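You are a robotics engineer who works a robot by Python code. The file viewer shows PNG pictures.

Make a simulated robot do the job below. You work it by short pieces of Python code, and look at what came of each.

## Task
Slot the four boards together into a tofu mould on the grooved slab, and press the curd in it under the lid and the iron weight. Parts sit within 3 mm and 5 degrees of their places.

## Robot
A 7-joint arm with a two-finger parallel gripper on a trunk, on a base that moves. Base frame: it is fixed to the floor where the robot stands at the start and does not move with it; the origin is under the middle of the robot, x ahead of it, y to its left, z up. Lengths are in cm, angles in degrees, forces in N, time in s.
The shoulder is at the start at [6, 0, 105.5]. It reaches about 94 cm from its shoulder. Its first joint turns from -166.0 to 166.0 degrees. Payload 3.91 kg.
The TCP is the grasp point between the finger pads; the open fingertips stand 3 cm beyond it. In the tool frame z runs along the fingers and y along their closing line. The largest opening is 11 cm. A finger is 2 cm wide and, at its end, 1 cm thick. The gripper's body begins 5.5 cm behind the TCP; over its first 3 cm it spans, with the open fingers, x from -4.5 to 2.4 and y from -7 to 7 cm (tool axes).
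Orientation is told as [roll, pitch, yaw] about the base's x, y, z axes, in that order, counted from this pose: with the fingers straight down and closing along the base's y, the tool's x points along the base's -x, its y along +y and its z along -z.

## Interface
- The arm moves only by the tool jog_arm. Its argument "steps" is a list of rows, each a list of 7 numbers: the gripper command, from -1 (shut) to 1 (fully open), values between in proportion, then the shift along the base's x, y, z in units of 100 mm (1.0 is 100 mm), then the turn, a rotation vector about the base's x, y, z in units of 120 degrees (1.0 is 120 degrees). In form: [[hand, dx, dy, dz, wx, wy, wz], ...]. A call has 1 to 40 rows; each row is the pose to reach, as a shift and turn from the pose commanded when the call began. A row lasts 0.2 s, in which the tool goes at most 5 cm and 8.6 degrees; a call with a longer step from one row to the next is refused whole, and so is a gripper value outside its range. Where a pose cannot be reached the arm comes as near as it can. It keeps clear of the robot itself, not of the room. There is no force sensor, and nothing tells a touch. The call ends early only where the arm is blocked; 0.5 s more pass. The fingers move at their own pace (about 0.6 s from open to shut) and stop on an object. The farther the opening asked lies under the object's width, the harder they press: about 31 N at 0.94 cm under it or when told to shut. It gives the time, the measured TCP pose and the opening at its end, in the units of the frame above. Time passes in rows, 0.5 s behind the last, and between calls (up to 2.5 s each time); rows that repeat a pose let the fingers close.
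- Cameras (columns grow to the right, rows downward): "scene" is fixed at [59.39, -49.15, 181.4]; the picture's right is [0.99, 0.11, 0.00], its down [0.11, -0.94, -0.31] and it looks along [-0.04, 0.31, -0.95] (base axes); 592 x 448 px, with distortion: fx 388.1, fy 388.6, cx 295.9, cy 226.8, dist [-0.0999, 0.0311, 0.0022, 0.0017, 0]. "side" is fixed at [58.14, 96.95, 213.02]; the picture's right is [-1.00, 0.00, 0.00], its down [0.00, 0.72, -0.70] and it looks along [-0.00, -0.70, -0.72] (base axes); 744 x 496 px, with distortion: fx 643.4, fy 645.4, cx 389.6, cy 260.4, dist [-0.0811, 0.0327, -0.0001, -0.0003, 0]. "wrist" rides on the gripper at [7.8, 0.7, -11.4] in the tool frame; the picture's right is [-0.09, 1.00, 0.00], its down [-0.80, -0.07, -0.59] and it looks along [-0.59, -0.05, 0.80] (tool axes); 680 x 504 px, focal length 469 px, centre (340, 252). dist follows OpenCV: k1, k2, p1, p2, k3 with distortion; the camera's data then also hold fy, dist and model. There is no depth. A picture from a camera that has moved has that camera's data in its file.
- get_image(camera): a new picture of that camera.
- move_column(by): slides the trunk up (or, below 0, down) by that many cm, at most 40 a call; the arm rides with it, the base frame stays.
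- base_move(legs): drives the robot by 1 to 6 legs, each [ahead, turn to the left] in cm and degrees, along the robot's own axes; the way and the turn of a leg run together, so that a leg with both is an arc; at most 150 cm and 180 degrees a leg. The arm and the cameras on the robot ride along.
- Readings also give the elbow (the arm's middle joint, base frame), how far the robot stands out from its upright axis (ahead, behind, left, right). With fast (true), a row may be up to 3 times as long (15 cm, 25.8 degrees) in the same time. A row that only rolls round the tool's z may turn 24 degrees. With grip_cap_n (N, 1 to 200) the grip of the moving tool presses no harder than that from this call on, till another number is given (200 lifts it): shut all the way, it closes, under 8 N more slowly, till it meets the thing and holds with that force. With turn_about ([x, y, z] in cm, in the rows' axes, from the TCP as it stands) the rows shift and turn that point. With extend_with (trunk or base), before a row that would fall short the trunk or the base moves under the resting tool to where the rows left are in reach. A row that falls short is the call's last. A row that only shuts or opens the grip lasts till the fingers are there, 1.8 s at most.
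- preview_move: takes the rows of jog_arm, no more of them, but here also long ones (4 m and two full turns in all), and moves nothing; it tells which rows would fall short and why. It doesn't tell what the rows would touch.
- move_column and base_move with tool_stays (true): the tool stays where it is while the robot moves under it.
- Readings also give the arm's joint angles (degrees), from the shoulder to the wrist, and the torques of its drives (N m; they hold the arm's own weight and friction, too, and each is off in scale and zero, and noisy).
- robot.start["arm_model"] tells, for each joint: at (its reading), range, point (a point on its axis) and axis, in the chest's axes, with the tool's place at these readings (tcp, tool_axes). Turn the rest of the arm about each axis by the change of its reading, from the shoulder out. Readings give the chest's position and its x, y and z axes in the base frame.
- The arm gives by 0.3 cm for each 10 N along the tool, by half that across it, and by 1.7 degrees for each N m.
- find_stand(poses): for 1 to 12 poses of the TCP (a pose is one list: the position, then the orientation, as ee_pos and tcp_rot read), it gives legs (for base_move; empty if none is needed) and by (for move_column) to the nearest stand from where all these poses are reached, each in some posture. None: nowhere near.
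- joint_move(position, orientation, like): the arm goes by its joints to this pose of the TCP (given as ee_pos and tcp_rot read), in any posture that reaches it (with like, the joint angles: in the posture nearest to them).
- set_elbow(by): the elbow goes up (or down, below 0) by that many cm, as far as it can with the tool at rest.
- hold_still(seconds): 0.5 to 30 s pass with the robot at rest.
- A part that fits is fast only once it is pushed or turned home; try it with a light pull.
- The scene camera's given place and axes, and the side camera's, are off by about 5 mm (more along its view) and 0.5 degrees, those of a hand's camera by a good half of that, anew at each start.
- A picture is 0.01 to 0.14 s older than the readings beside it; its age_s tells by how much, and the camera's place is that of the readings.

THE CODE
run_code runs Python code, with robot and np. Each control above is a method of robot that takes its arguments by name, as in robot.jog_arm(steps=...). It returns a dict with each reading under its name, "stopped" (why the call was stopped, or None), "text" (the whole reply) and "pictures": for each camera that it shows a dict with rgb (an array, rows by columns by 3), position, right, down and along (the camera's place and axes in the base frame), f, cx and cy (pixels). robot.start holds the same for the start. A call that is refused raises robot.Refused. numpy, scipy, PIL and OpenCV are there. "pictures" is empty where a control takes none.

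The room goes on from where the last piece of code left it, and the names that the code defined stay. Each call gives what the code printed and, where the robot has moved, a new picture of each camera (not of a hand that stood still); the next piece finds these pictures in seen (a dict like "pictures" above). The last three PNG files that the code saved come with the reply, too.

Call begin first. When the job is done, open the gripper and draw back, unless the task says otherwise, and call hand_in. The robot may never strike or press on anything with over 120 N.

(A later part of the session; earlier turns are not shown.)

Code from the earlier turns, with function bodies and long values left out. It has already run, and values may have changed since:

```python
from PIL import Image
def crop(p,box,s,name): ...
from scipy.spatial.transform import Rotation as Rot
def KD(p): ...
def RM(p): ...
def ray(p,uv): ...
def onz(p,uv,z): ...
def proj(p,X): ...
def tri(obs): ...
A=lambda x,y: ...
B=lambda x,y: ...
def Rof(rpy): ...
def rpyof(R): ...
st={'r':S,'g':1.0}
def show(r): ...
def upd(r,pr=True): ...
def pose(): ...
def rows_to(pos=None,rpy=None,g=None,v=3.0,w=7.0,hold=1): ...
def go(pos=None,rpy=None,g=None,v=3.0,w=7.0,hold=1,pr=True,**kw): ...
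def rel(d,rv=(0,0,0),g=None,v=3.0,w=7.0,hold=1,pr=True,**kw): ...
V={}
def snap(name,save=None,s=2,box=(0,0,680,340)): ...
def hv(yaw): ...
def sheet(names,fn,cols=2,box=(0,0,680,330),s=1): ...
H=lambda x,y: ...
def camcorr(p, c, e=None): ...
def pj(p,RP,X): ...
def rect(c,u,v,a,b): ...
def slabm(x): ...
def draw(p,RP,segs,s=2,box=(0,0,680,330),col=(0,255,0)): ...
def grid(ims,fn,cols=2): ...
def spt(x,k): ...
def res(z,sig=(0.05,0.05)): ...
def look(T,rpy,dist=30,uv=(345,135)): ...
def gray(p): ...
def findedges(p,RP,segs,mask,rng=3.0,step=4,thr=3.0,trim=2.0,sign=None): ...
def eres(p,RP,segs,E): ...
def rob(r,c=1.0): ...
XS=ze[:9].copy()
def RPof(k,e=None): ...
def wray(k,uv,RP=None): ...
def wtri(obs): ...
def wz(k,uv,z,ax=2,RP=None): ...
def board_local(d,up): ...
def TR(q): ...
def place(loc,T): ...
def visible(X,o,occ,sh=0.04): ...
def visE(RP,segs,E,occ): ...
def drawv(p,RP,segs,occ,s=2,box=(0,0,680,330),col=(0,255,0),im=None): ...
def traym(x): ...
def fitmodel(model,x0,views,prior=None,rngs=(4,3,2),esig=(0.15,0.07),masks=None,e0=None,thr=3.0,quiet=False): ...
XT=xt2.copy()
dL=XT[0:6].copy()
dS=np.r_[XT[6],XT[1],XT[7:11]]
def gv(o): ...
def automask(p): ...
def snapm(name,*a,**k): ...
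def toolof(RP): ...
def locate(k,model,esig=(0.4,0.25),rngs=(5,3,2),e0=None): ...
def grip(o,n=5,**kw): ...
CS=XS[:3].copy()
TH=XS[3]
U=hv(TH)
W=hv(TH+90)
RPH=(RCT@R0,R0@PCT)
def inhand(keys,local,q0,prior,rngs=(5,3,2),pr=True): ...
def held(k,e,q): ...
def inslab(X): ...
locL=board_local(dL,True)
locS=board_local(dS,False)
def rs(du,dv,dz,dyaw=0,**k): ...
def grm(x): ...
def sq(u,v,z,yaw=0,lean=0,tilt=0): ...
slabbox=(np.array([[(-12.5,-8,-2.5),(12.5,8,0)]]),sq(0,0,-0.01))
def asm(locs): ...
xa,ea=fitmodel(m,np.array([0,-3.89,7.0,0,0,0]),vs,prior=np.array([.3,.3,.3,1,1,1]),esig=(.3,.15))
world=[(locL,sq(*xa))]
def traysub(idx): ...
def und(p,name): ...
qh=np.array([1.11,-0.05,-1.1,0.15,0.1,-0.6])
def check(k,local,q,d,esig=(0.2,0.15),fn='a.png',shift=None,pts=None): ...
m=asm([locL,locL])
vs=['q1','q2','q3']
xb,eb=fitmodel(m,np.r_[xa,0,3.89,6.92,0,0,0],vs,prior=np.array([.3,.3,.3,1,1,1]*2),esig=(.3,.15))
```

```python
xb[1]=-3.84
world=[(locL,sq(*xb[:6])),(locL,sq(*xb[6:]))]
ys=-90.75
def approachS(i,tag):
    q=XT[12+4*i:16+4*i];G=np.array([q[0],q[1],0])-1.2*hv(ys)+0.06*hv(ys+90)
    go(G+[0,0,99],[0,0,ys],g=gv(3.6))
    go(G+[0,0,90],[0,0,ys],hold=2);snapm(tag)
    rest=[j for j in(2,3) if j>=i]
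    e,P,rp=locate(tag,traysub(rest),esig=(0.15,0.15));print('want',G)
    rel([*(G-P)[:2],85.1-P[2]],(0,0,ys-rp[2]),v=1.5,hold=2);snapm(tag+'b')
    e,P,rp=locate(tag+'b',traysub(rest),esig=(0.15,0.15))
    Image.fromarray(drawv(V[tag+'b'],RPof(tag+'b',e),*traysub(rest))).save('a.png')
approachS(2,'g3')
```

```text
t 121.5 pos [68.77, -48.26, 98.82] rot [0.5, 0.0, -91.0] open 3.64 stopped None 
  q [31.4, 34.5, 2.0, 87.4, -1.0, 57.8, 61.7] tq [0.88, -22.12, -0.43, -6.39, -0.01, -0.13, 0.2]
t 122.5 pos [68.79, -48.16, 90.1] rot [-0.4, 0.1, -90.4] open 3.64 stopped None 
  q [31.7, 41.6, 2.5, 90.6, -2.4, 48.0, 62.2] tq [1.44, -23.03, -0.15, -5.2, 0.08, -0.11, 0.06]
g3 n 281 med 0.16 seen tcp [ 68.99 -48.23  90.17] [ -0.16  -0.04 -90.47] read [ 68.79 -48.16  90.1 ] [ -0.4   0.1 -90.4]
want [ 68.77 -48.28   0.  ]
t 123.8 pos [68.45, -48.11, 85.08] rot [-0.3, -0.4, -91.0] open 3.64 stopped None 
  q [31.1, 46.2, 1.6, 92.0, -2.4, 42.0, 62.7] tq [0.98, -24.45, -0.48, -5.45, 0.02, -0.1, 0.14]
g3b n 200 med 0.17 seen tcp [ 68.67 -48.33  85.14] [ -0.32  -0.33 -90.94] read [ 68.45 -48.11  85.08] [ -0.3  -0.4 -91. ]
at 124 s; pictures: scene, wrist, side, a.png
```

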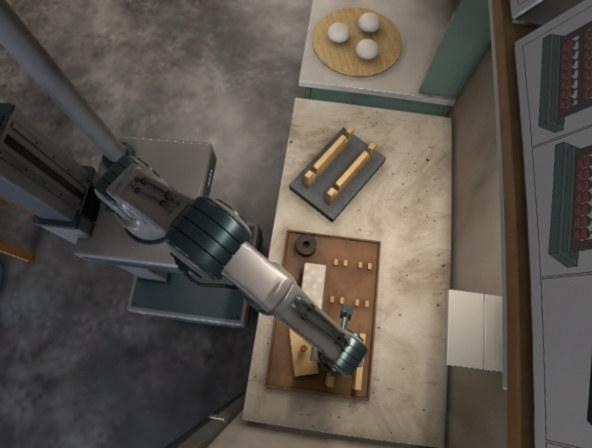

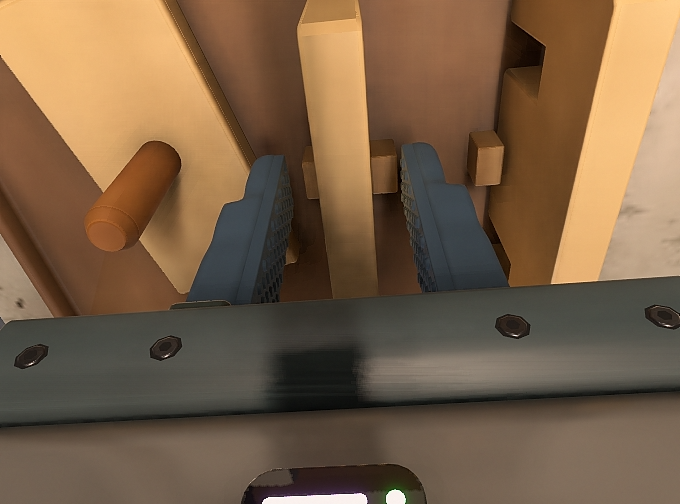

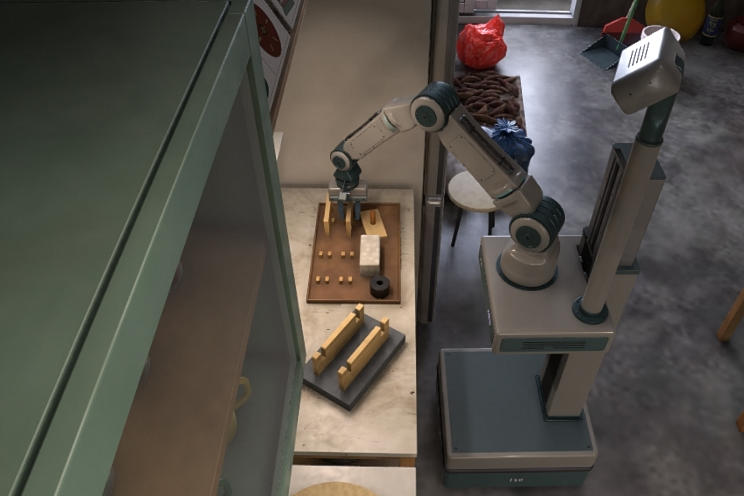

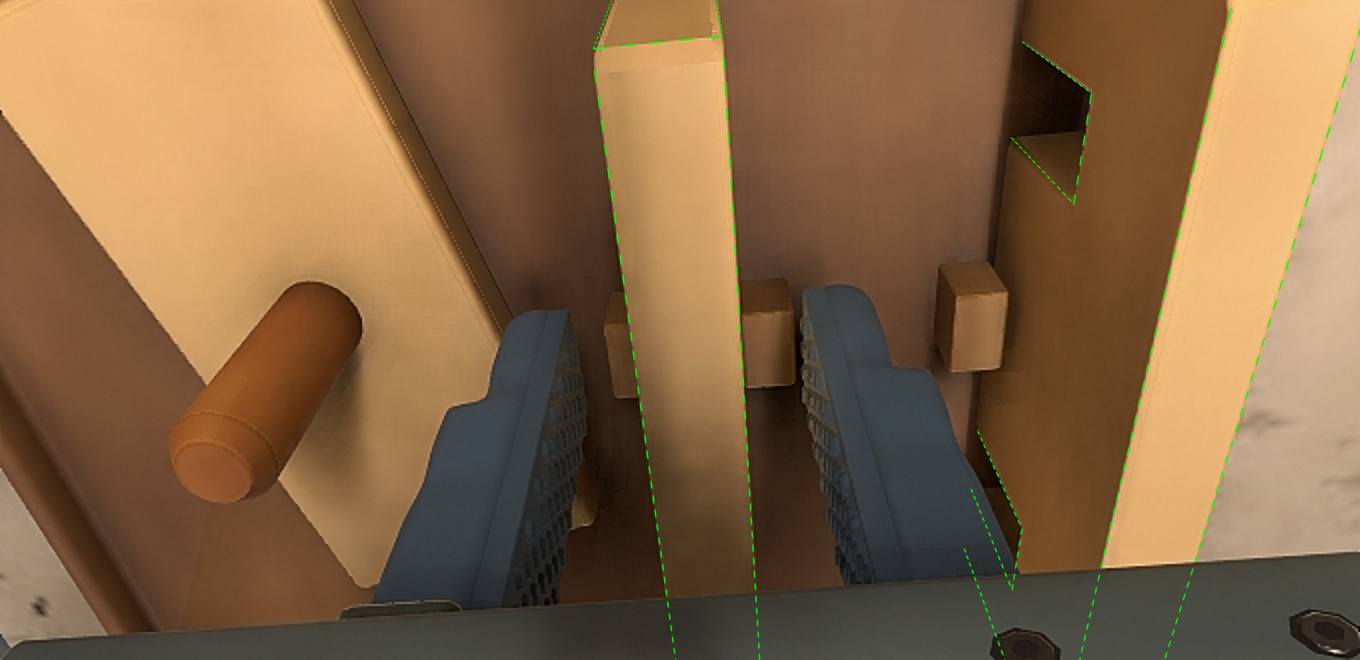

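```python
rel([0.08,0,0],hold=0,pr=False)
grip(0,9,grip_cap_n=200)
rel([0,0,2.5],v=0.6,hold=0)
rel([0,0,11],v=2.5,hold=1);snapm('j1')
qh=inhand(['j1'],locS,[1.15,-0.05,0.5,0.1,0.2,0.33],np.array([.3,.3,.3,1,.1,.15]))
T=TR(qh);Image.fromarray(drawv(V['j1'],RPH,place(locS[0],T),[(locS[1],T)],2,(130,0,570,310),col=(255,0,0))).save('a.png')
```

```text
t 126.4 pos [68.69, -48.22, 85.09] rot [-0.3, -0.3, -91.0] open 1.31 stopped None 
  q [31.1, 46.3, 1.6, 91.8, -2.4, 42.1, 62.7] tq [1.49, -23.92, -0.53, -5.65, 0.09, 0.07, 0.06]
t 127.7 pos [68.69, -48.19, 87.55] rot [-0.3, -0.5, -90.8] open 1.31 stopped None 
  q [31.0, 43.8, 1.5, 91.6, -2.1, 44.7, 62.5] tq [1.38, -23.58, -0.44, -6.01, 0.03, 0.12, 0.11]
t 129.2 pos [68.61, -48.27, 98.54] rot [-0.3, -0.4, -91.0] open 1.31 stopped None 
  q [31.9, 34.6, 2.8, 87.7, -2.4, 57.8, 62.6] tq [1.21, -22.71, -0.77, -6.74, 0.04, 0.0, 0.17]
in hand [ 1.16 -0.05  0.55  0.13  0.21  0.29] sd [0.01 0.01 0.06 0.1  0.1  0.15] n [61]
at 129 s; pictures: scene, wrist, side, a.png
```

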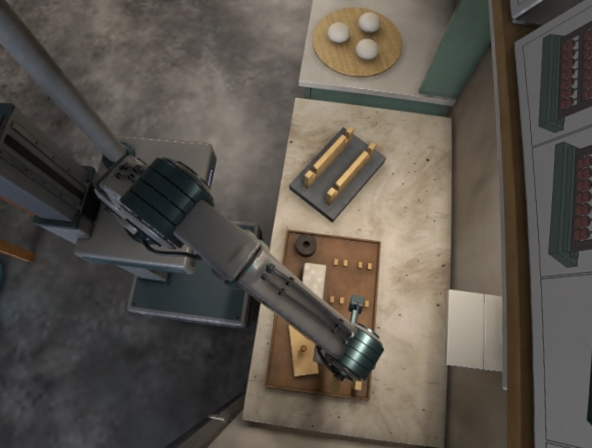

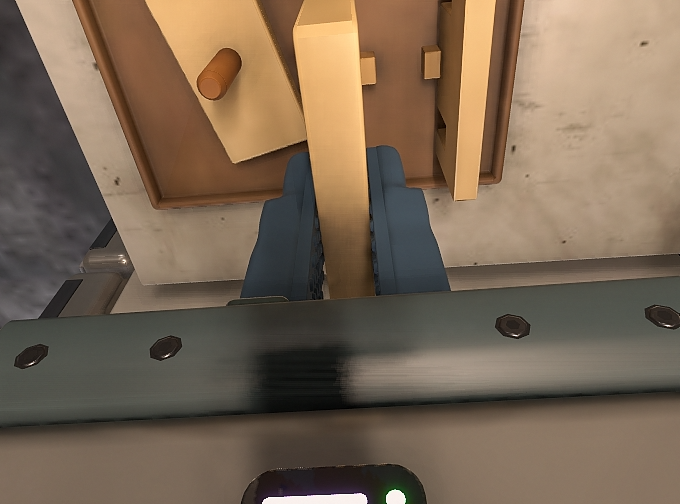

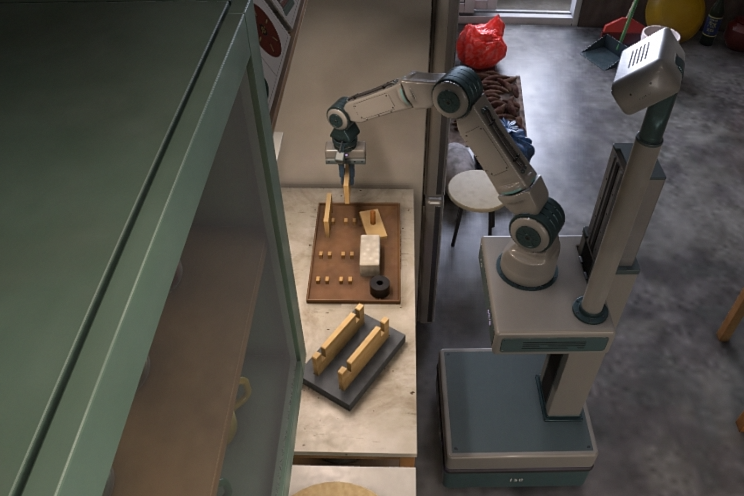

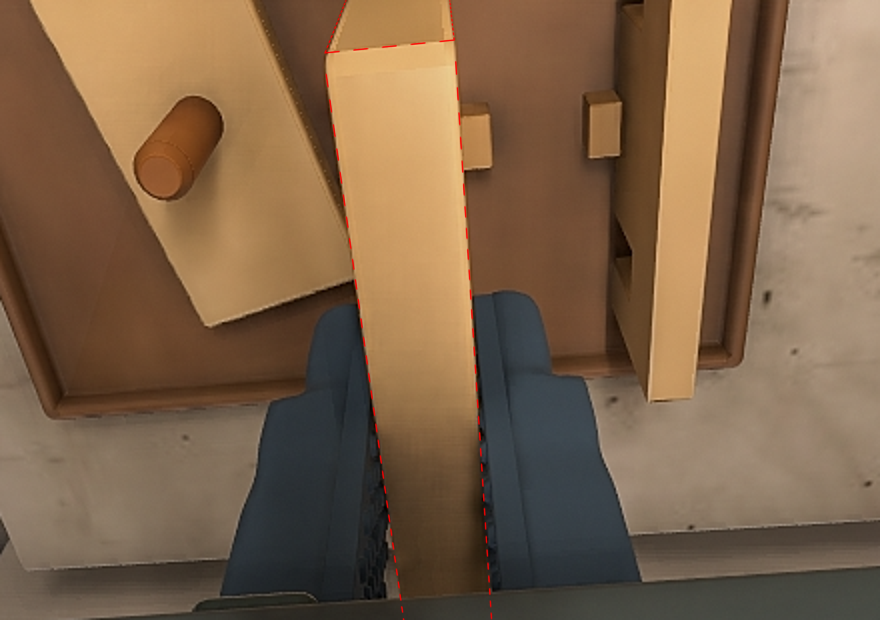

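```python
yS=TH-90;F=hv(yS)
def overS(u,tag,qh):
    G=CS+u*U+0.02*W-qh[0]*F-qh[1]*U
    go(G+[0,0,18],[-qh[4],-qh[5],yS-qh[3]],v=2.5,w=4,pr=False)
    go(G+[0,0,6.93+1.2+6.91-qh[2]],[-qh[4],-qh[5],yS-qh[3]],v=1.5,hold=2);snapm(tag)
overS(7.18,'j2',qh)
inhand(['j2'],locS,qh,np.array([.3,.3,.3,1,.1,.15]))
Th=check('j2',locS,qh,dS)
```

```text
t 135.6 pos [69.32, 8.07, 95.3] rot [-0.1, 0.0, -33.5] open 1.31 stopped None 
  q [-15.5, 39.2, 20.8, 88.3, -15.9, 55.6, 74.6] tq [1.38, -22.6, 1.15, -6.48, 0.12, 0.06, 0.09]
in hand [ 1.14 -0.05  0.69  0.1   0.22  0.26] sd [0.01 0.01 0.06 0.14 0.1  0.15] n [51]
j2 n 458 med 0.27 seen tcp [69.32  7.9  95.4 ] [ -0.24  -0.07 -33.35] read [69.32  8.07 95.3 ] [ -0.1   0.  -33.5]
   bottom - [7.1  6.41 8.08]
   bottom c [ 7.12 -0.05  8.05]
   bottom + [ 7.14 -6.5   8.03]
   top c [ 7.12 -0.07 14.96]
   rpy [ -0.03   0.22 -89.8 ]  shift [-0.16 -0.06  0.13]
at 136 s; pictures: scene, wrist, side, a.png
```

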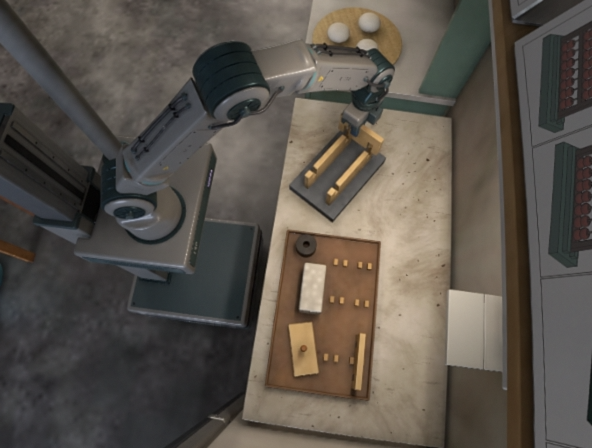

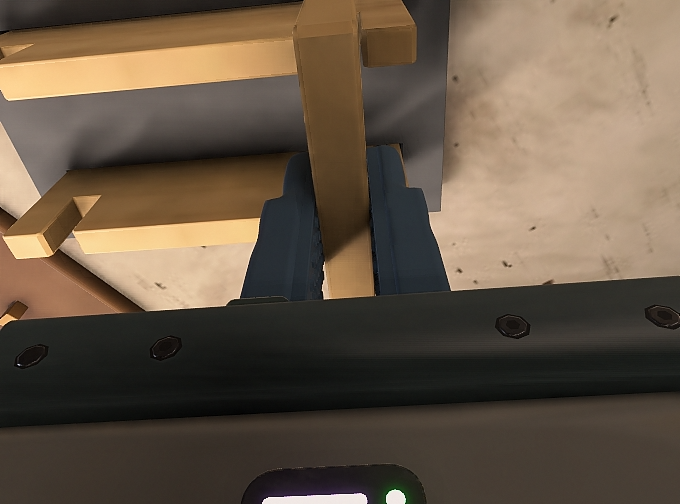

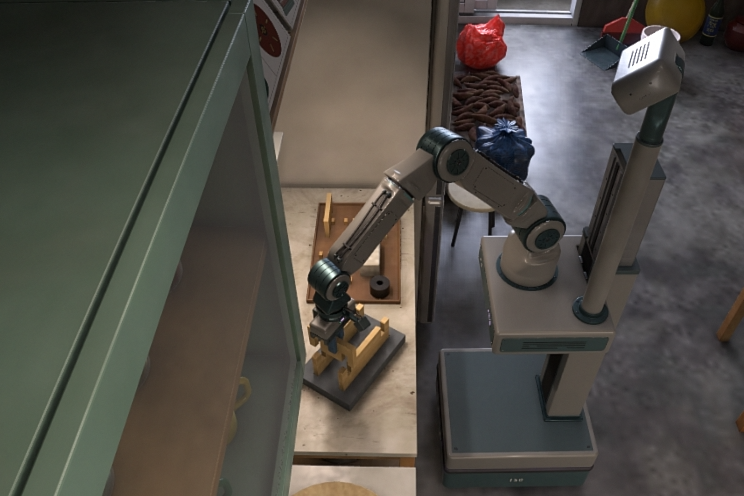

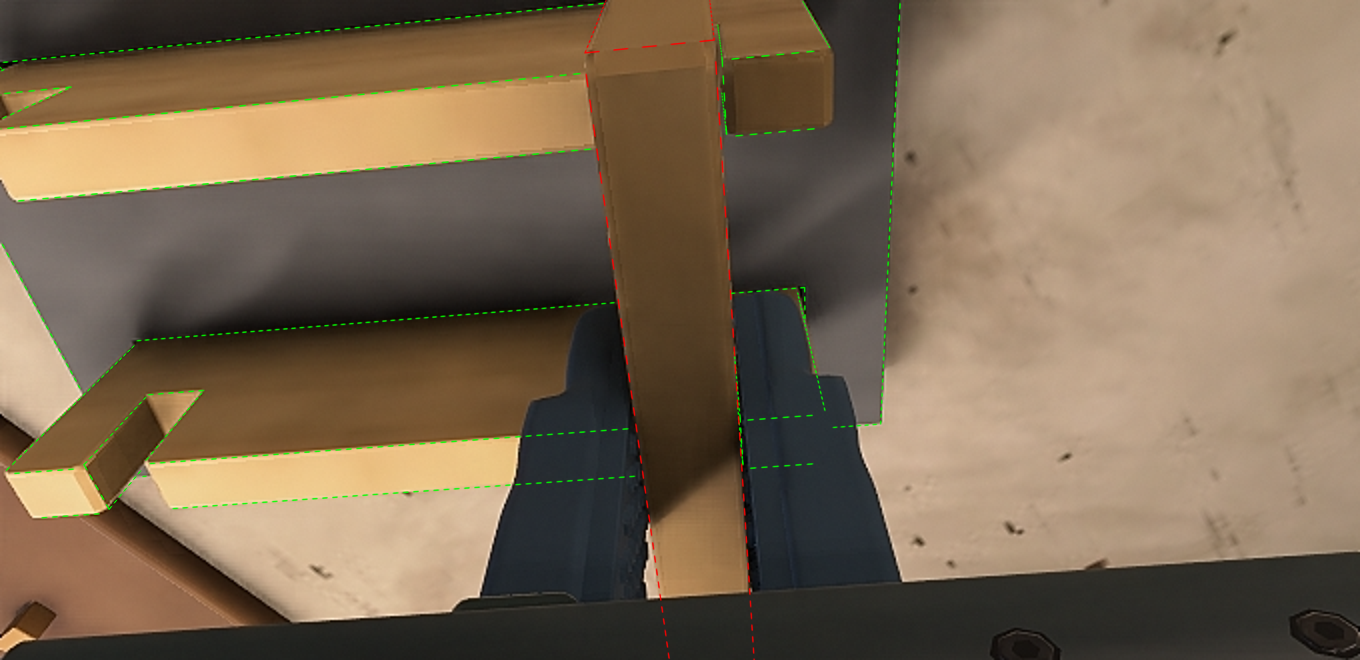

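```python
rs(0.06,0.06,0,-0.35,hold=1,pr=False)
rs(0,0,-0.8,v=0.4,hold=2);snapm('j3');Th=check('j3',locS,qh,dS,fn=None)
rs(0,0,-1.6,v=0.3,hold=2);snapm('j4');Th=check('j4',locS,qh,dS)
```

```text
t 136.9 pos [69.27, 7.88, 94.51] rot [-0.1, 0.0, -34.0] open 1.31 stopped None 
  q [-15.8, 39.8, 20.4, 88.7, -16.0, 54.6, 75.2] tq [1.4, -23.32, 1.16, -6.12, 0.17, -0.05, 0.08]
j3 n 449 med 0.23 seen tcp [69.26  7.93 94.55] [ -0.28  -0.09 -33.85] read [69.27  7.88 94.51] [ -0.1   0.  -34. ]
   bottom - [7.13 6.48 7.22]
   bottom c [7.1  0.02 7.2 ]
   bottom + [ 7.07 -6.43  7.17]
   top c [ 7.11 -0.   14.1 ]
   rpy [ -0.07   0.21 -90.3 ]  shift [-0.08  0.08 -0.04]
t 138.6 pos [69.22, 7.95, 92.97] rot [-0.1, 0.0, -34.0] open 1.31 stopped None 
  q [-16.2, 41.1, 19.9, 89.2, -16.4, 52.8, 75.6] tq [1.79, -23.07, 1.77, -6.23, 0.09, -0.07, 0.06]
j4 n 416 med 0.23 seen tcp [69.24  8.03 92.96] [ -0.32  -0.1  -33.85] read [69.22  7.95 92.97] [ -0.1   0.  -34. ]
   bottom - [7.2  6.54 5.63]
   bottom c [7.17 0.09 5.61]
   bottom + [ 7.13 -6.37  5.59]
   top c [ 7.18  0.06 12.51]
   rpy [ -0.11   0.19 -90.3 ]  shift [-0.11 -0.01  0.13]
at 139 s; pictures: scene, wrist, side, a.png
```

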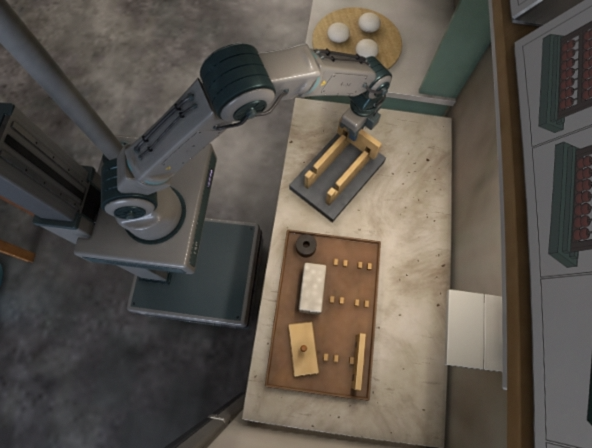

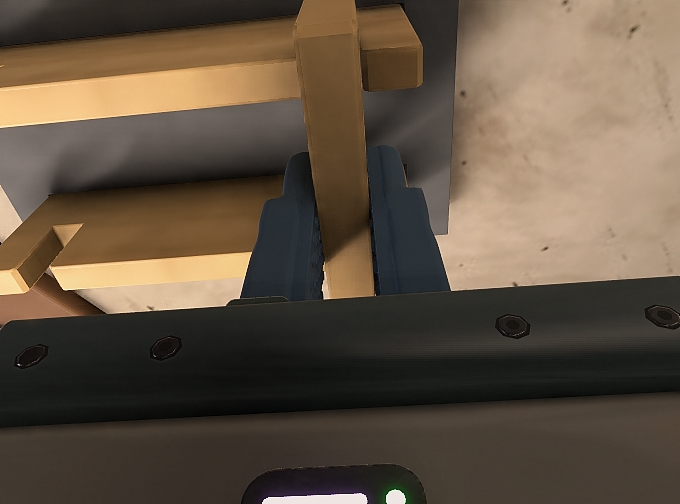

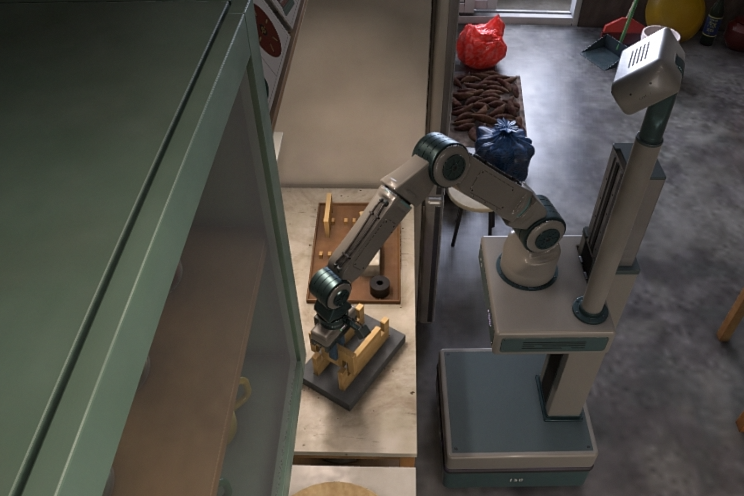

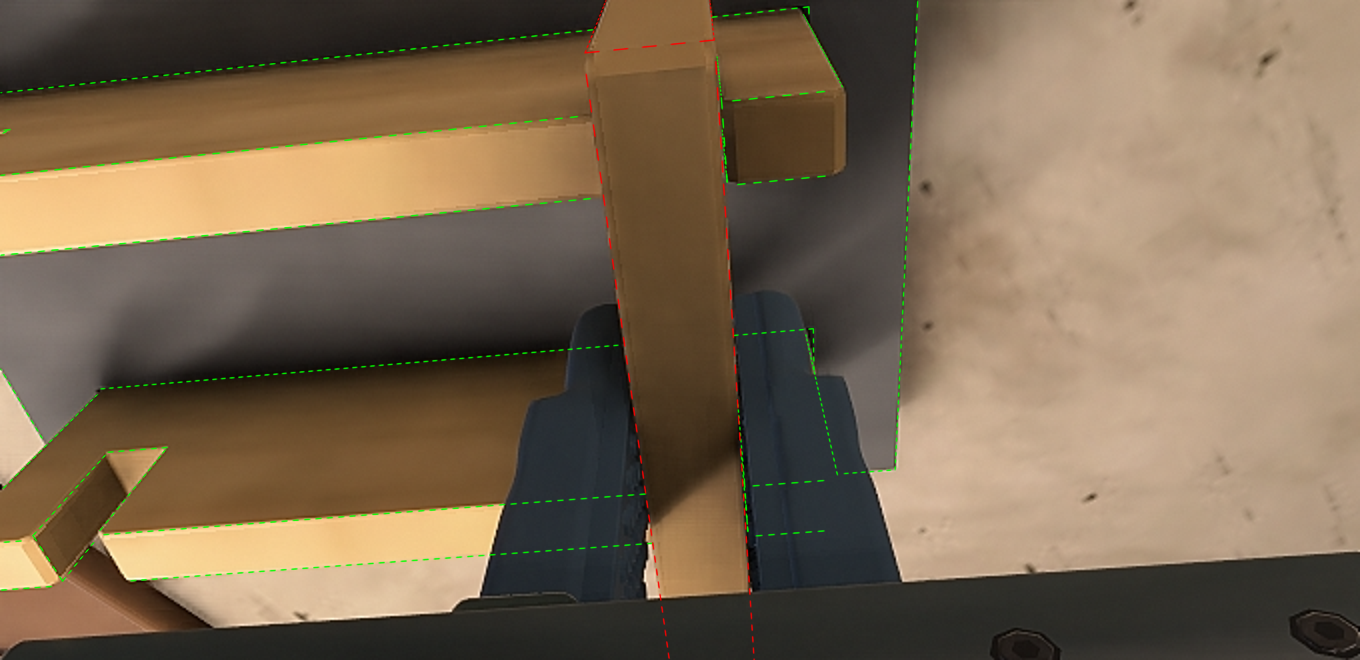

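```python
def descend(total,step,base=None,thr=2.2,v=0.3):
    base=st['r']['joint torques'][1] if base is None else base;done=0
    while done<total-1e-6:
        s=min(step,total-done);z0=st['r']['ee_pos'][2];r=rel([0,0,-s],v=v,hold=1,pr=False);done+=s
        t=r['joint torques'];print('down',round(done,2),r['ee_pos'],r['tcp_rot'],'tq',t[1],t[3],t[5])
        if t[1]>base+thr or r['stopped']: print('contact');return False
    return True
rs(0,-0.06,0,hold=0,pr=False)
ok=descend(1.9,1.0,-23.2);snapm('j5');Th=check('j5',locS,qh,dS,fn=None)
if ok:
    ok=descend(1.5,0.5,-23.2);snapm('j6');Th=check('j6',locS,qh,dS)
```

```text
down 1.0 [69.34, 7.98, 92.01] [-0.1, 0.0, -34.0] tq -23.21 -6.15 0.01
down 1.9 [69.31, 8.03, 91.11] [-0.2, 0.0, -34.0] tq -24.08 -5.99 -0.06
j5 n 341 med 0.21 seen tcp [69.32  8.01 91.07] [ -0.41  -0.17 -33.9 ] read [69.31  8.03 91.11] [ -0.2   0.  -34. ]
   bottom - [7.22 6.46 3.74]
   bottom c [7.18 0.   3.73]
   bottom + [ 7.14 -6.45  3.71]
   top c [ 7.21 -0.01 10.63]
   rpy [ -0.2    0.13 -90.35]  shift [-0.13  0.04  0.01]
down 0.5 [69.3, 8.08, 90.49] [-0.1, 0.0, -34.0] tq -23.86 -5.8 -0.08
down 1.0 [69.17, 7.94, 90.21] [-0.1, 0.0, -34.0] tq -22.59 -5.33 -0.17
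down 1.5 [69.33, 7.97, 89.49] [-0.1, 0.0, -34.0] tq -23.39 -5.63 0.02
j6 n 270 med 0.29 seen tcp [69.29  7.96 89.7 ] [ -0.24   0.42 -33.81] read [69.33  7.97 89.49] [ -0.1   0.  -34. ]
   bottom - [7.17 6.52 2.43]
   bottom c [7.14 0.07 2.35]
   bottom + [ 7.12 -6.39  2.27]
   top c [ 7.15 -0.02  9.25]
   rpy [ -0.03   0.71 -90.26]  shift [0.04 0.01 0.11]
at 144 s; pictures: scene, wrist, side, a.png
```

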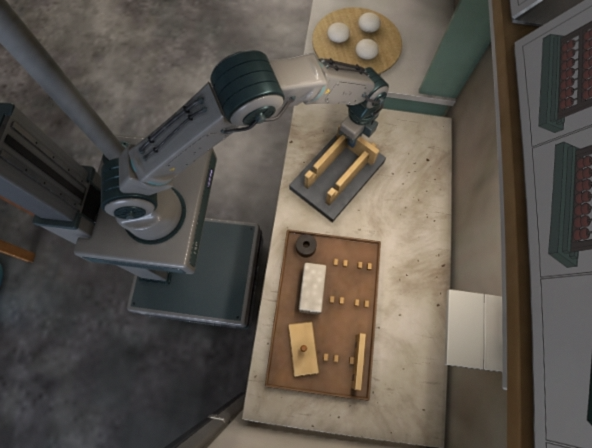

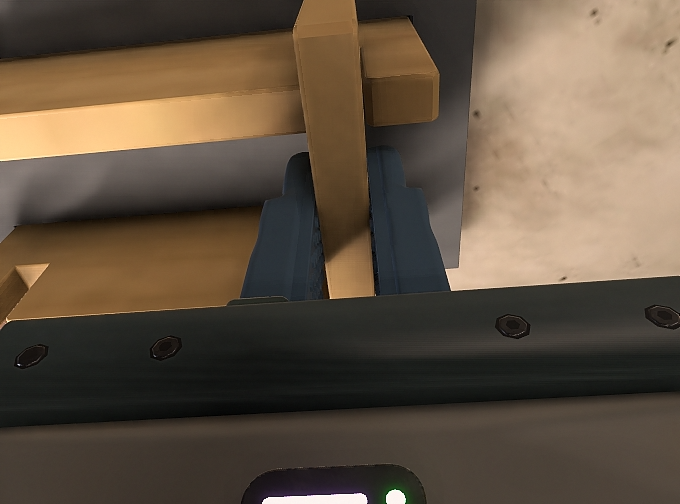

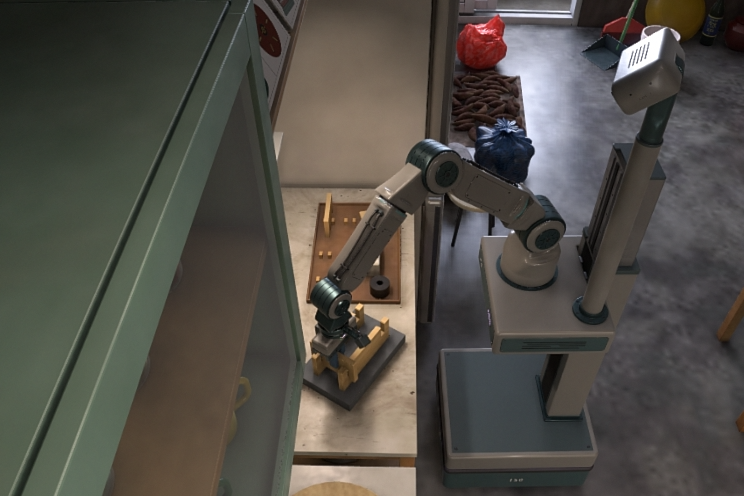

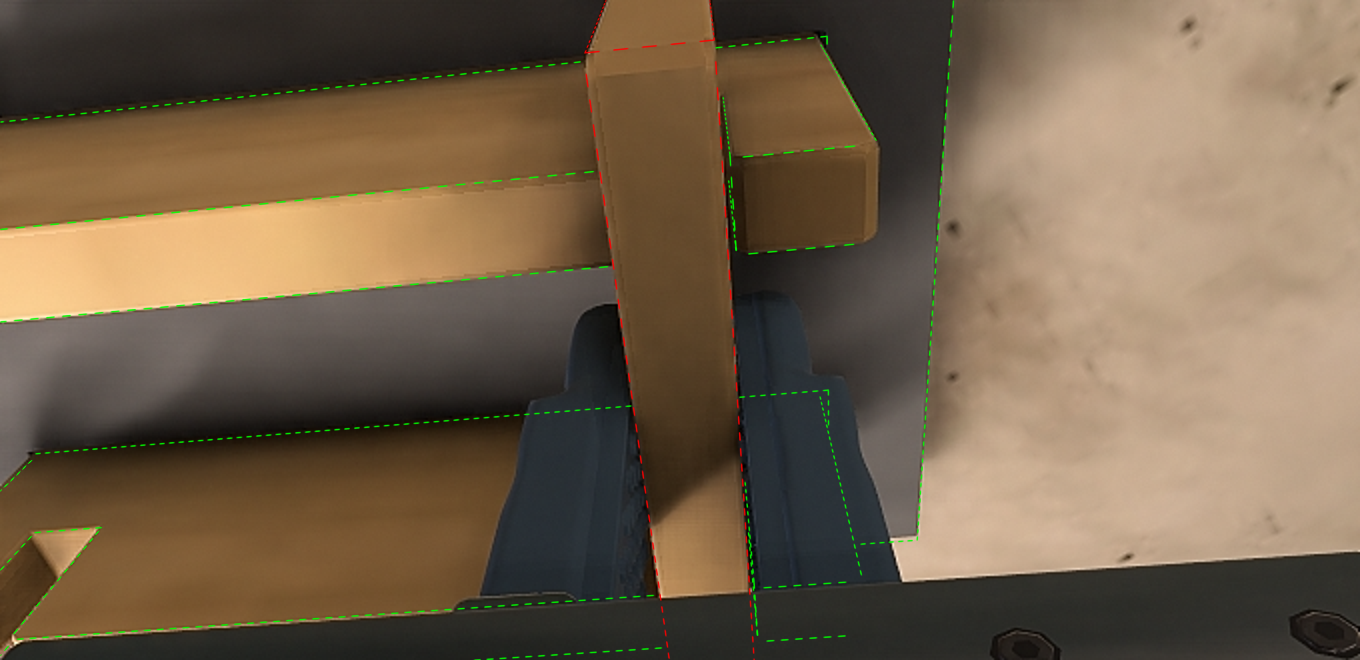

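```python
ok=descend(1.8,0.9,-23.4)
if ok: ok=descend(0.75,0.25,-23.6)
snapm('j7');Th=check('j7',locS,qh,dS)
```

```text
down 0.9 [69.41, 8.07, 88.47] [-0.1, 0.0, -34.0] tq -23.73 -5.66 -0.11
down 1.8 [69.31, 7.95, 87.74] [-0.1, 0.0, -34.0] tq -23.91 -5.36 -0.13
down 0.25 [69.38, 7.94, 87.56] [-0.1, 0.0, -34.0] tq -23.68 -5.29 -0.05
down 0.5 [69.3, 7.95, 87.42] [-0.2, -0.4, -33.9] tq -22.12 -4.94 -0.09
down 0.75 [69.3, 7.95, 87.41] [-0.2, -0.4, -33.9] tq -18.12 -3.58 -0.36
contact
j7 n 237 med 0.26 seen tcp [69.22  8.   87.61] [ -0.13   0.01 -33.9 ] read [69.3   7.95 87.41] [ -0.2  -0.4 -33.9]
   bottom - [7.19 6.56 0.3 ]
   bottom c [7.15 0.1  0.26]
   bottom + [ 7.11 -6.35  0.23]
   top c [7.14 0.07 7.17]
   rpy [  0.08   0.3  -90.35]  shift [-0.06 -0.13  0.17]
at 147 s; pictures: scene, wrist, side, a.png
```

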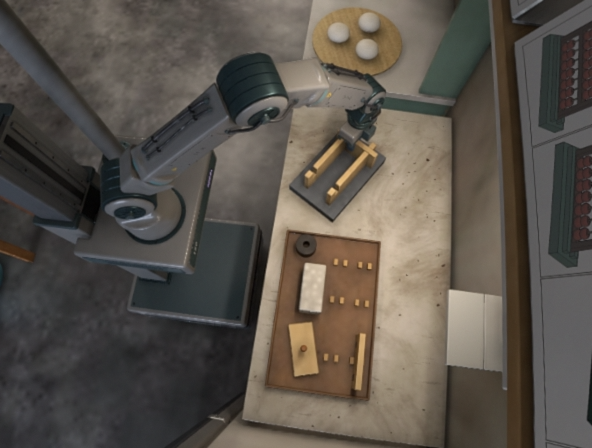

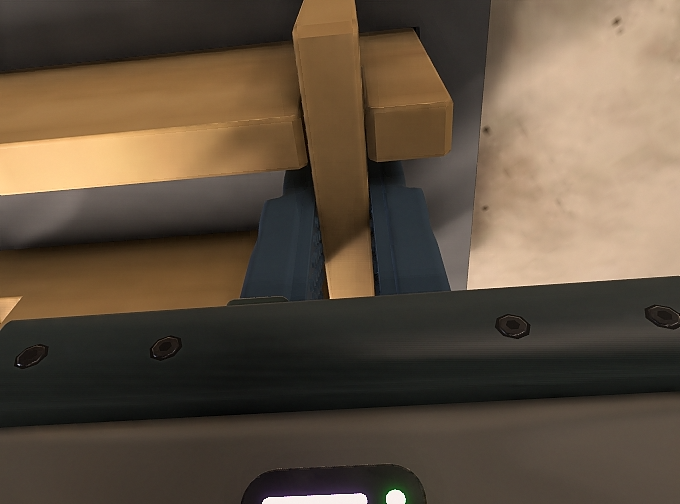

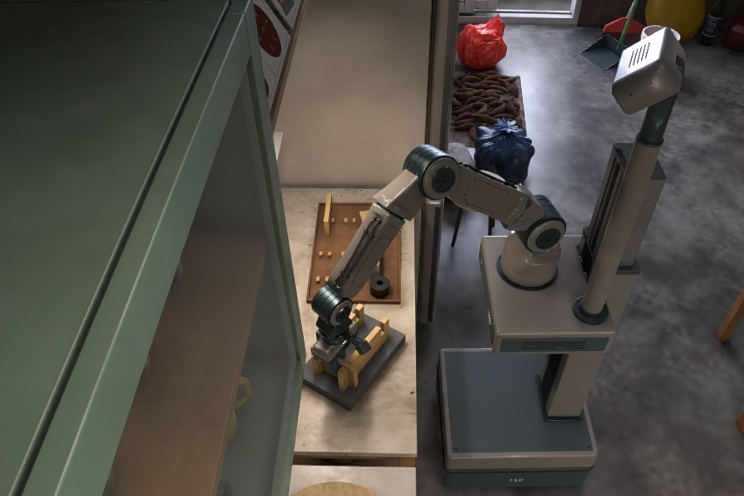

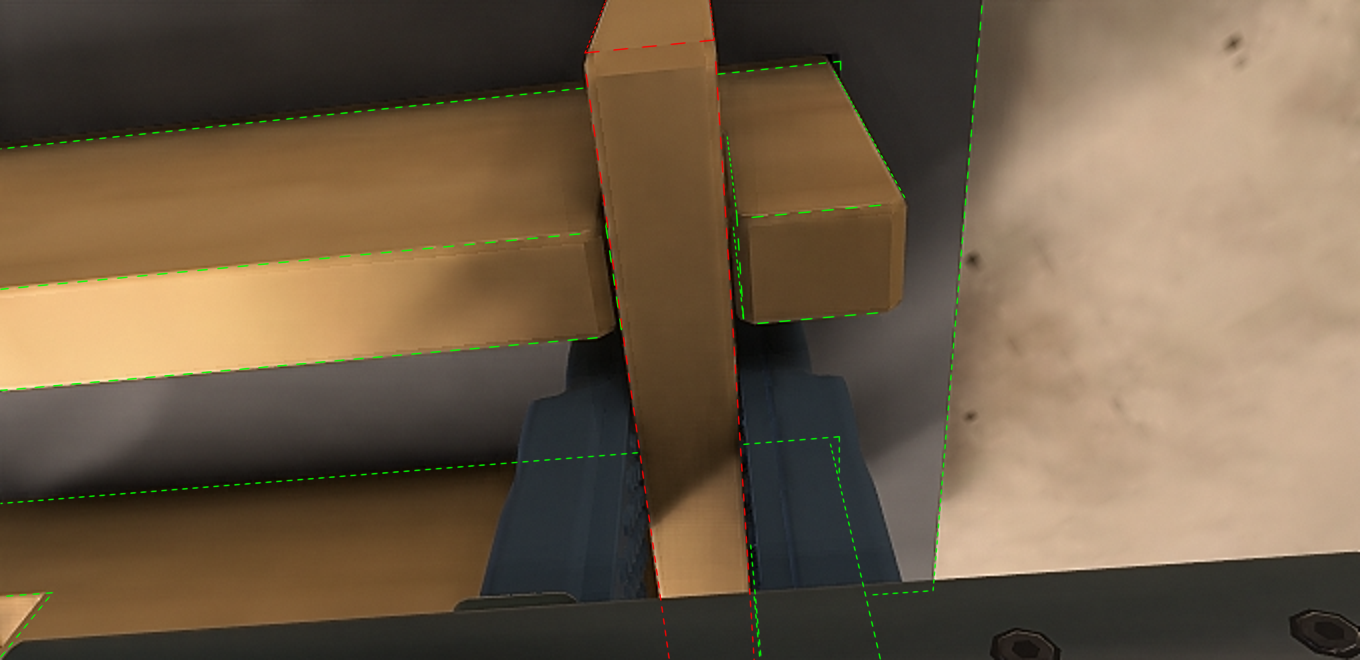

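```python
rs(0,0,0.25,hold=1,pr=False)
grip(3.4,6)
rs(0,0,11,v=2,hold=0,pr=False)
approachS(3,'g4')
```

```text
t 149.3 pos [69.42, 8.0, 87.23] rot [-0.2, -0.4, -33.9] open 3.43 stopped None 
  q [-17.0, 46.2, 18.7, 90.4, -19.1, 46.6, 77.7] tq [1.31, -23.87, 1.54, -5.36, 0.07, 0.01, 0.15]
t 155.5 pos [75.29, -48.4, 98.99] rot [0.3, 0.5, -90.4] open 3.56 stopped None 
  q [30.0, 43.1, 4.7, 71.7, -3.0, 65.4, 65.1] tq [0.8, -24.95, -0.52, -6.4, -0.03, -0.02, 0.14]
t 156.5 pos [75.19, -48.37, 89.96] rot [-0.1, -0.1, -91.0] open 3.56 stopped None 
  q [29.0, 49.3, 3.2, 75.6, -3.2, 55.3, 65.9] tq [1.01, -25.82, -0.14, -6.16, 0.11, -0.15, 0.14]
g4 n 163 med 0.14 seen tcp [ 75.36 -48.37  89.94] [ -0.09  -0.11 -90.97] read [ 75.19 -48.37  89.96] [ -0.1  -0.1 -91. ]
want [ 75.26 -48.37   0.  ]
t 157.9 pos [75.2, -48.37, 85.23] rot [-0.1, -0.1, -91.0] open 3.56 stopped None 
  q [28.7, 53.3, 2.7, 76.5, -3.1, 50.4, 65.9] tq [1.84, -25.84, -0.08, -5.61, 0.1, -0.07, 0.07]
g4b n 91 med 0.15 seen tcp [ 75.27 -48.33  85.25] [ -0.18  -0.14 -90.94] read [ 75.2  -48.37  85.23] [ -0.1  -0.1 -91. ]
at 158 s; pictures: scene, wrist, side, a.png
```

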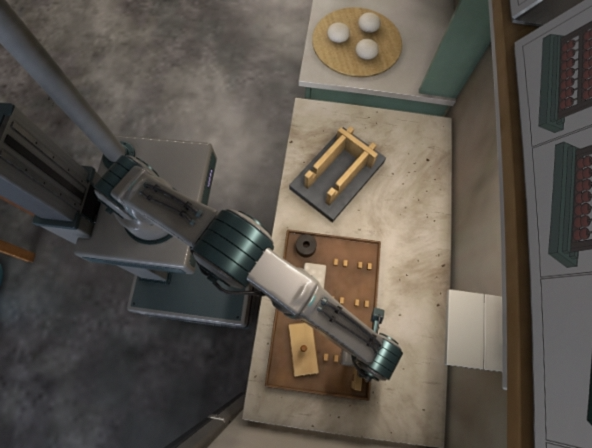

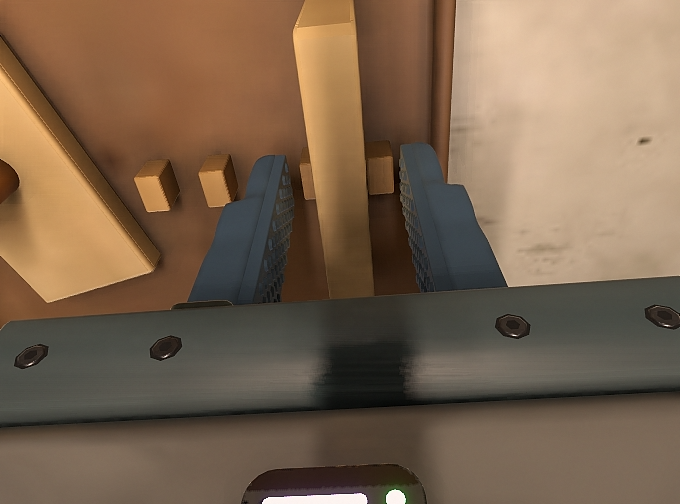

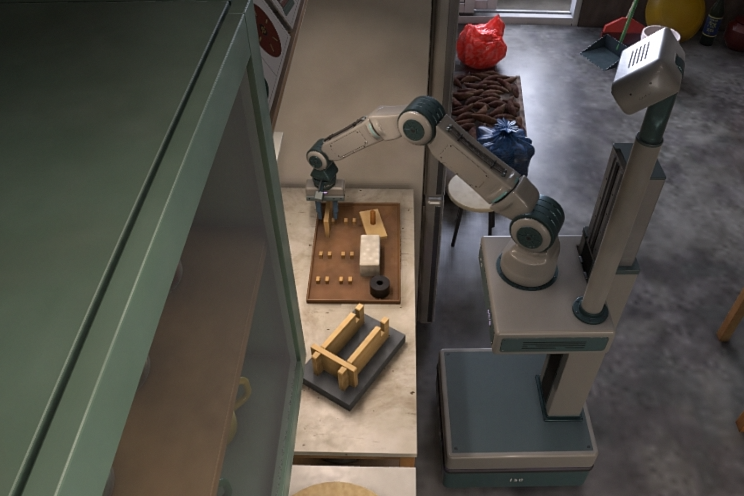

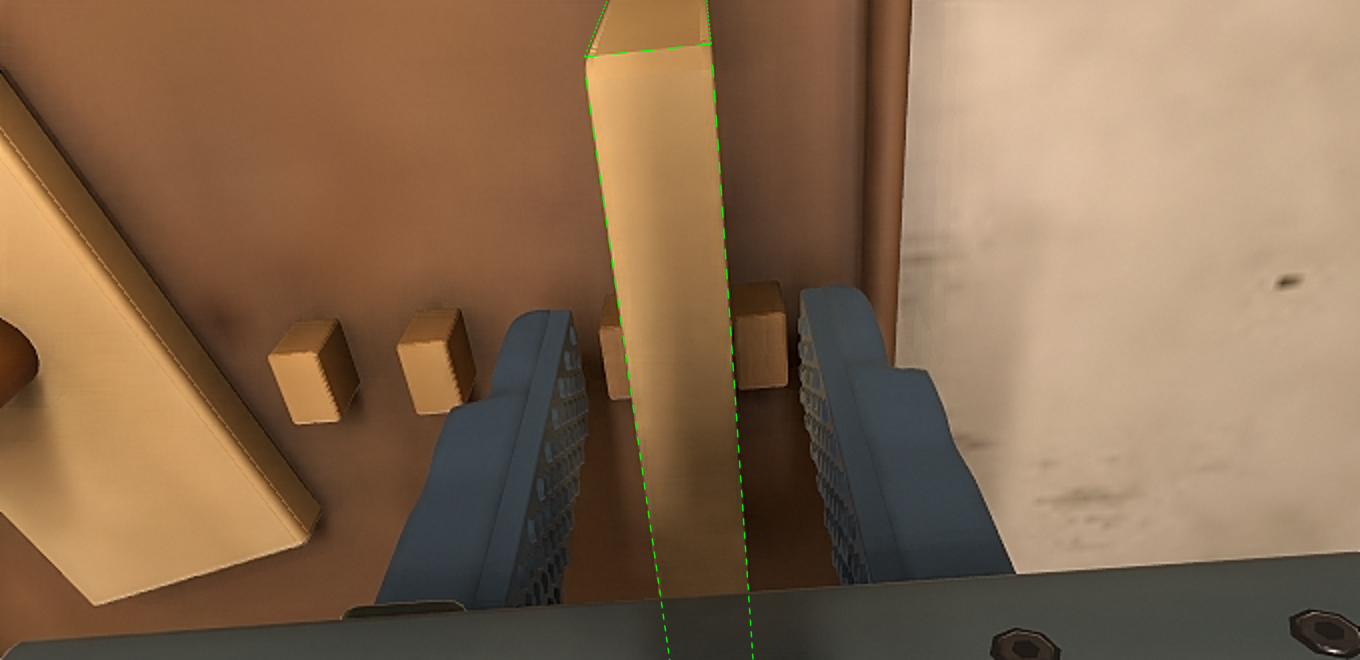

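```python
world=world[:2]+[(locS,sq(7.17,0.05,6.92,-90.3))]
grip(0,9)
rel([0,0,2.5],v=0.6,hold=0,pr=False)
rel([0,0,11],v=2.5,hold=1);snapm('k1')
qh=inhand(['k1'],locS,[1.2,-0.05,0.42,0.1,0.2,0.14],np.array([.3,.3,.3,1,.1,.15]))
if abs(qh[2]-0.42)<0.3 and abs(qh[0]-1.2)<0.15:
    overS(-7.19,'k2',qh)
    inhand(['k2'],locS,qh,np.array([.3,.3,.3,1,.1,.15]))
    Th=check('k2',locS,qh,dS)
```

```text
t 160.3 pos [75.2, -48.38, 85.21] rot [-0.1, -0.1, -91.0] open 1.31 stopped None 
  q [28.7, 53.3, 2.7, 76.5, -3.1, 50.4, 65.9] tq [1.04, -25.69, -0.71, -6.05, 0.1, 0.02, 0.12]
t 163.1 pos [74.98, -48.22, 98.8] rot [-0.1, -0.1, -91.0] open 1.31 stopped None 
  q [29.1, 43.1, 3.5, 71.9, -2.8, 65.3, 65.7] tq [0.72, -24.14, -0.74, -7.58, 0.11, 0.06, 0.09]
in hand [ 1.25 -0.06  0.34  0.03  0.21  0.11] sd [0.01 0.01 0.05 0.08 0.1  0.15] n [69]
t 168.5 pos [61.14, -3.92, 95.76] rot [0.0, 0.1, -33.1] open 1.31 stopped None 
  q [-1.8, 23.6, 23.3, 115.1, -13.2, 43.9, 66.1] tq [1.45, -17.57, 0.51, -5.73, 0.09, -0.02, 0.15]
in hand [ 1.23 -0.05  0.5   0.03  0.22  0.09] sd [0.01 0.01 0.06 0.13 0.1  0.15] n [44]
k2 n 360 med 0.14 seen tcp [61.37 -3.94 95.66] [ -0.3    0.05 -32.99] read [61.14 -3.92 95.76] [  0.    0.1 -33.1]
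   bottom - [-7.2   6.43  8.11]
   bottom c [-7.15 -0.03  8.09]
   bottom + [-7.1  -6.49  8.07]
   top c [-7.14 -0.05 15.  ]
   rpy [ -0.09   0.16 -89.54]  shift [0.1  0.06 0.03]
at 169 s; pictures: scene, wrist, side, a.png
```

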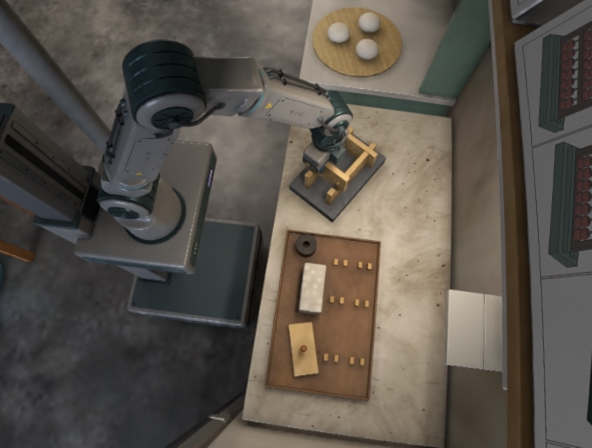

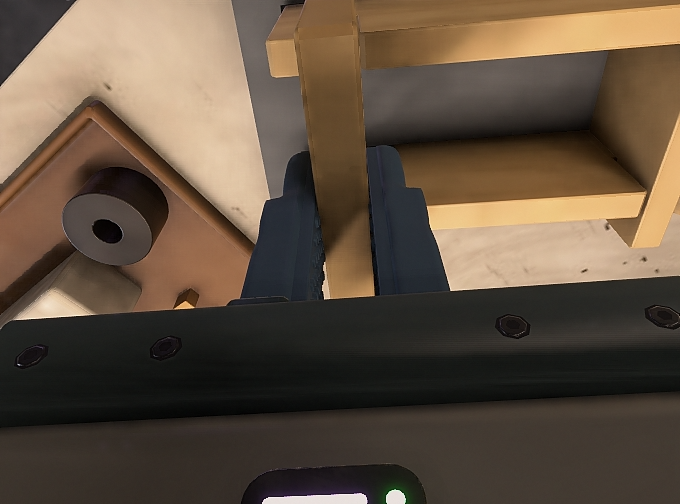

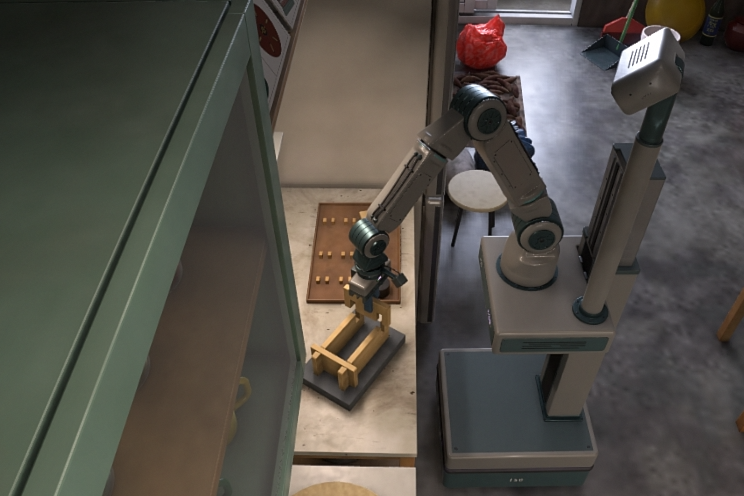

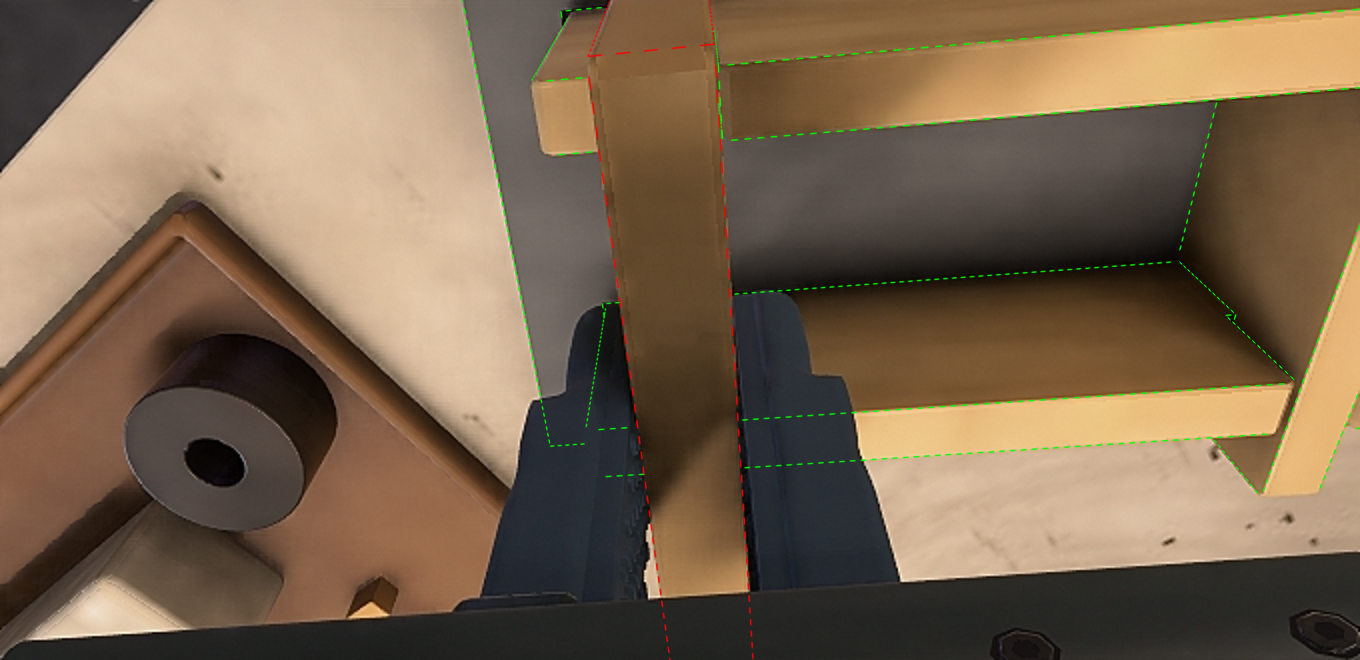

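```python
rs(-0.03,0.04,0,-0.7,hold=1,pr=False)
rs(0,0,-0.8,v=0.4,hold=2);snapm('k3');Th=check('k3',locS,qh,dS,fn=None)
b=inslab(place(np.array([0,0,-dS[2]]),Th))
rs(-7.195-b[0],0.02-b[1],0,hold=1,pr=False)
ok=descend(3.2,0.8,-18.0,thr=2.0);snapm('k4');Th=check('k4',locS,qh,dS)
```

```text
t 169.9 pos [61.1, -4.05, 94.95] rot [0.0, 0.0, -33.6] open 1.31 stopped None 
  q [-2.2, 24.3, 22.8, 115.6, -13.5, 42.7, 66.9] tq [1.48, -17.49, 0.55, -5.09, 0.11, 0.01, 0.15]
k3 n 350 med 0.15 seen tcp [61.34 -3.99 94.92] [ -0.33   0.07 -33.53] read [61.1  -4.05 94.95] [  0.    0.  -33.6]
   bottom - [-7.22  6.43  7.38]
   bottom c [-7.23 -0.02  7.35]
   bottom + [-7.23 -6.48  7.33]
   top c [-7.21 -0.05 14.26]
   rpy [ -0.12   0.18 -90.08]  shift [-0.08  0.09 -0.  ]
down 0.8 [61.14, -3.86, 94.06] [-0.1, 0.1, -33.6] tq -17.57 -5.15 0.14
down 1.6 [61.13, -3.88, 93.26] [-0.1, 0.0, -33.6] tq -17.56 -5.13 -0.03
down 2.4 [61.12, -3.88, 92.58] [0.0, 0.1, -33.6] tq -17.9 -4.66 -0.12
down 3.2 [61.11, -3.97, 91.69] [-0.1, 0.1, -33.6] tq -17.65 -4.62 -0.13
k4 n 301 med 0.13 seen tcp [61.3  -3.85 91.81] [ -0.57  -0.05 -33.58] read [61.11 -3.97 91.69] [ -0.1   0.1 -33.6]
   bottom - [-7.15  6.53  4.25]
   bottom c [-7.16  0.07  4.25]
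   bottom + [-7.17 -6.38  4.24]
   top c [-7.12  0.07 11.15]
   rpy [ -0.35   0.06 -90.12]  shift [ 0.16  0.21 -0.01]
at 174 s; pictures: scene, wrist, side, a.png
```

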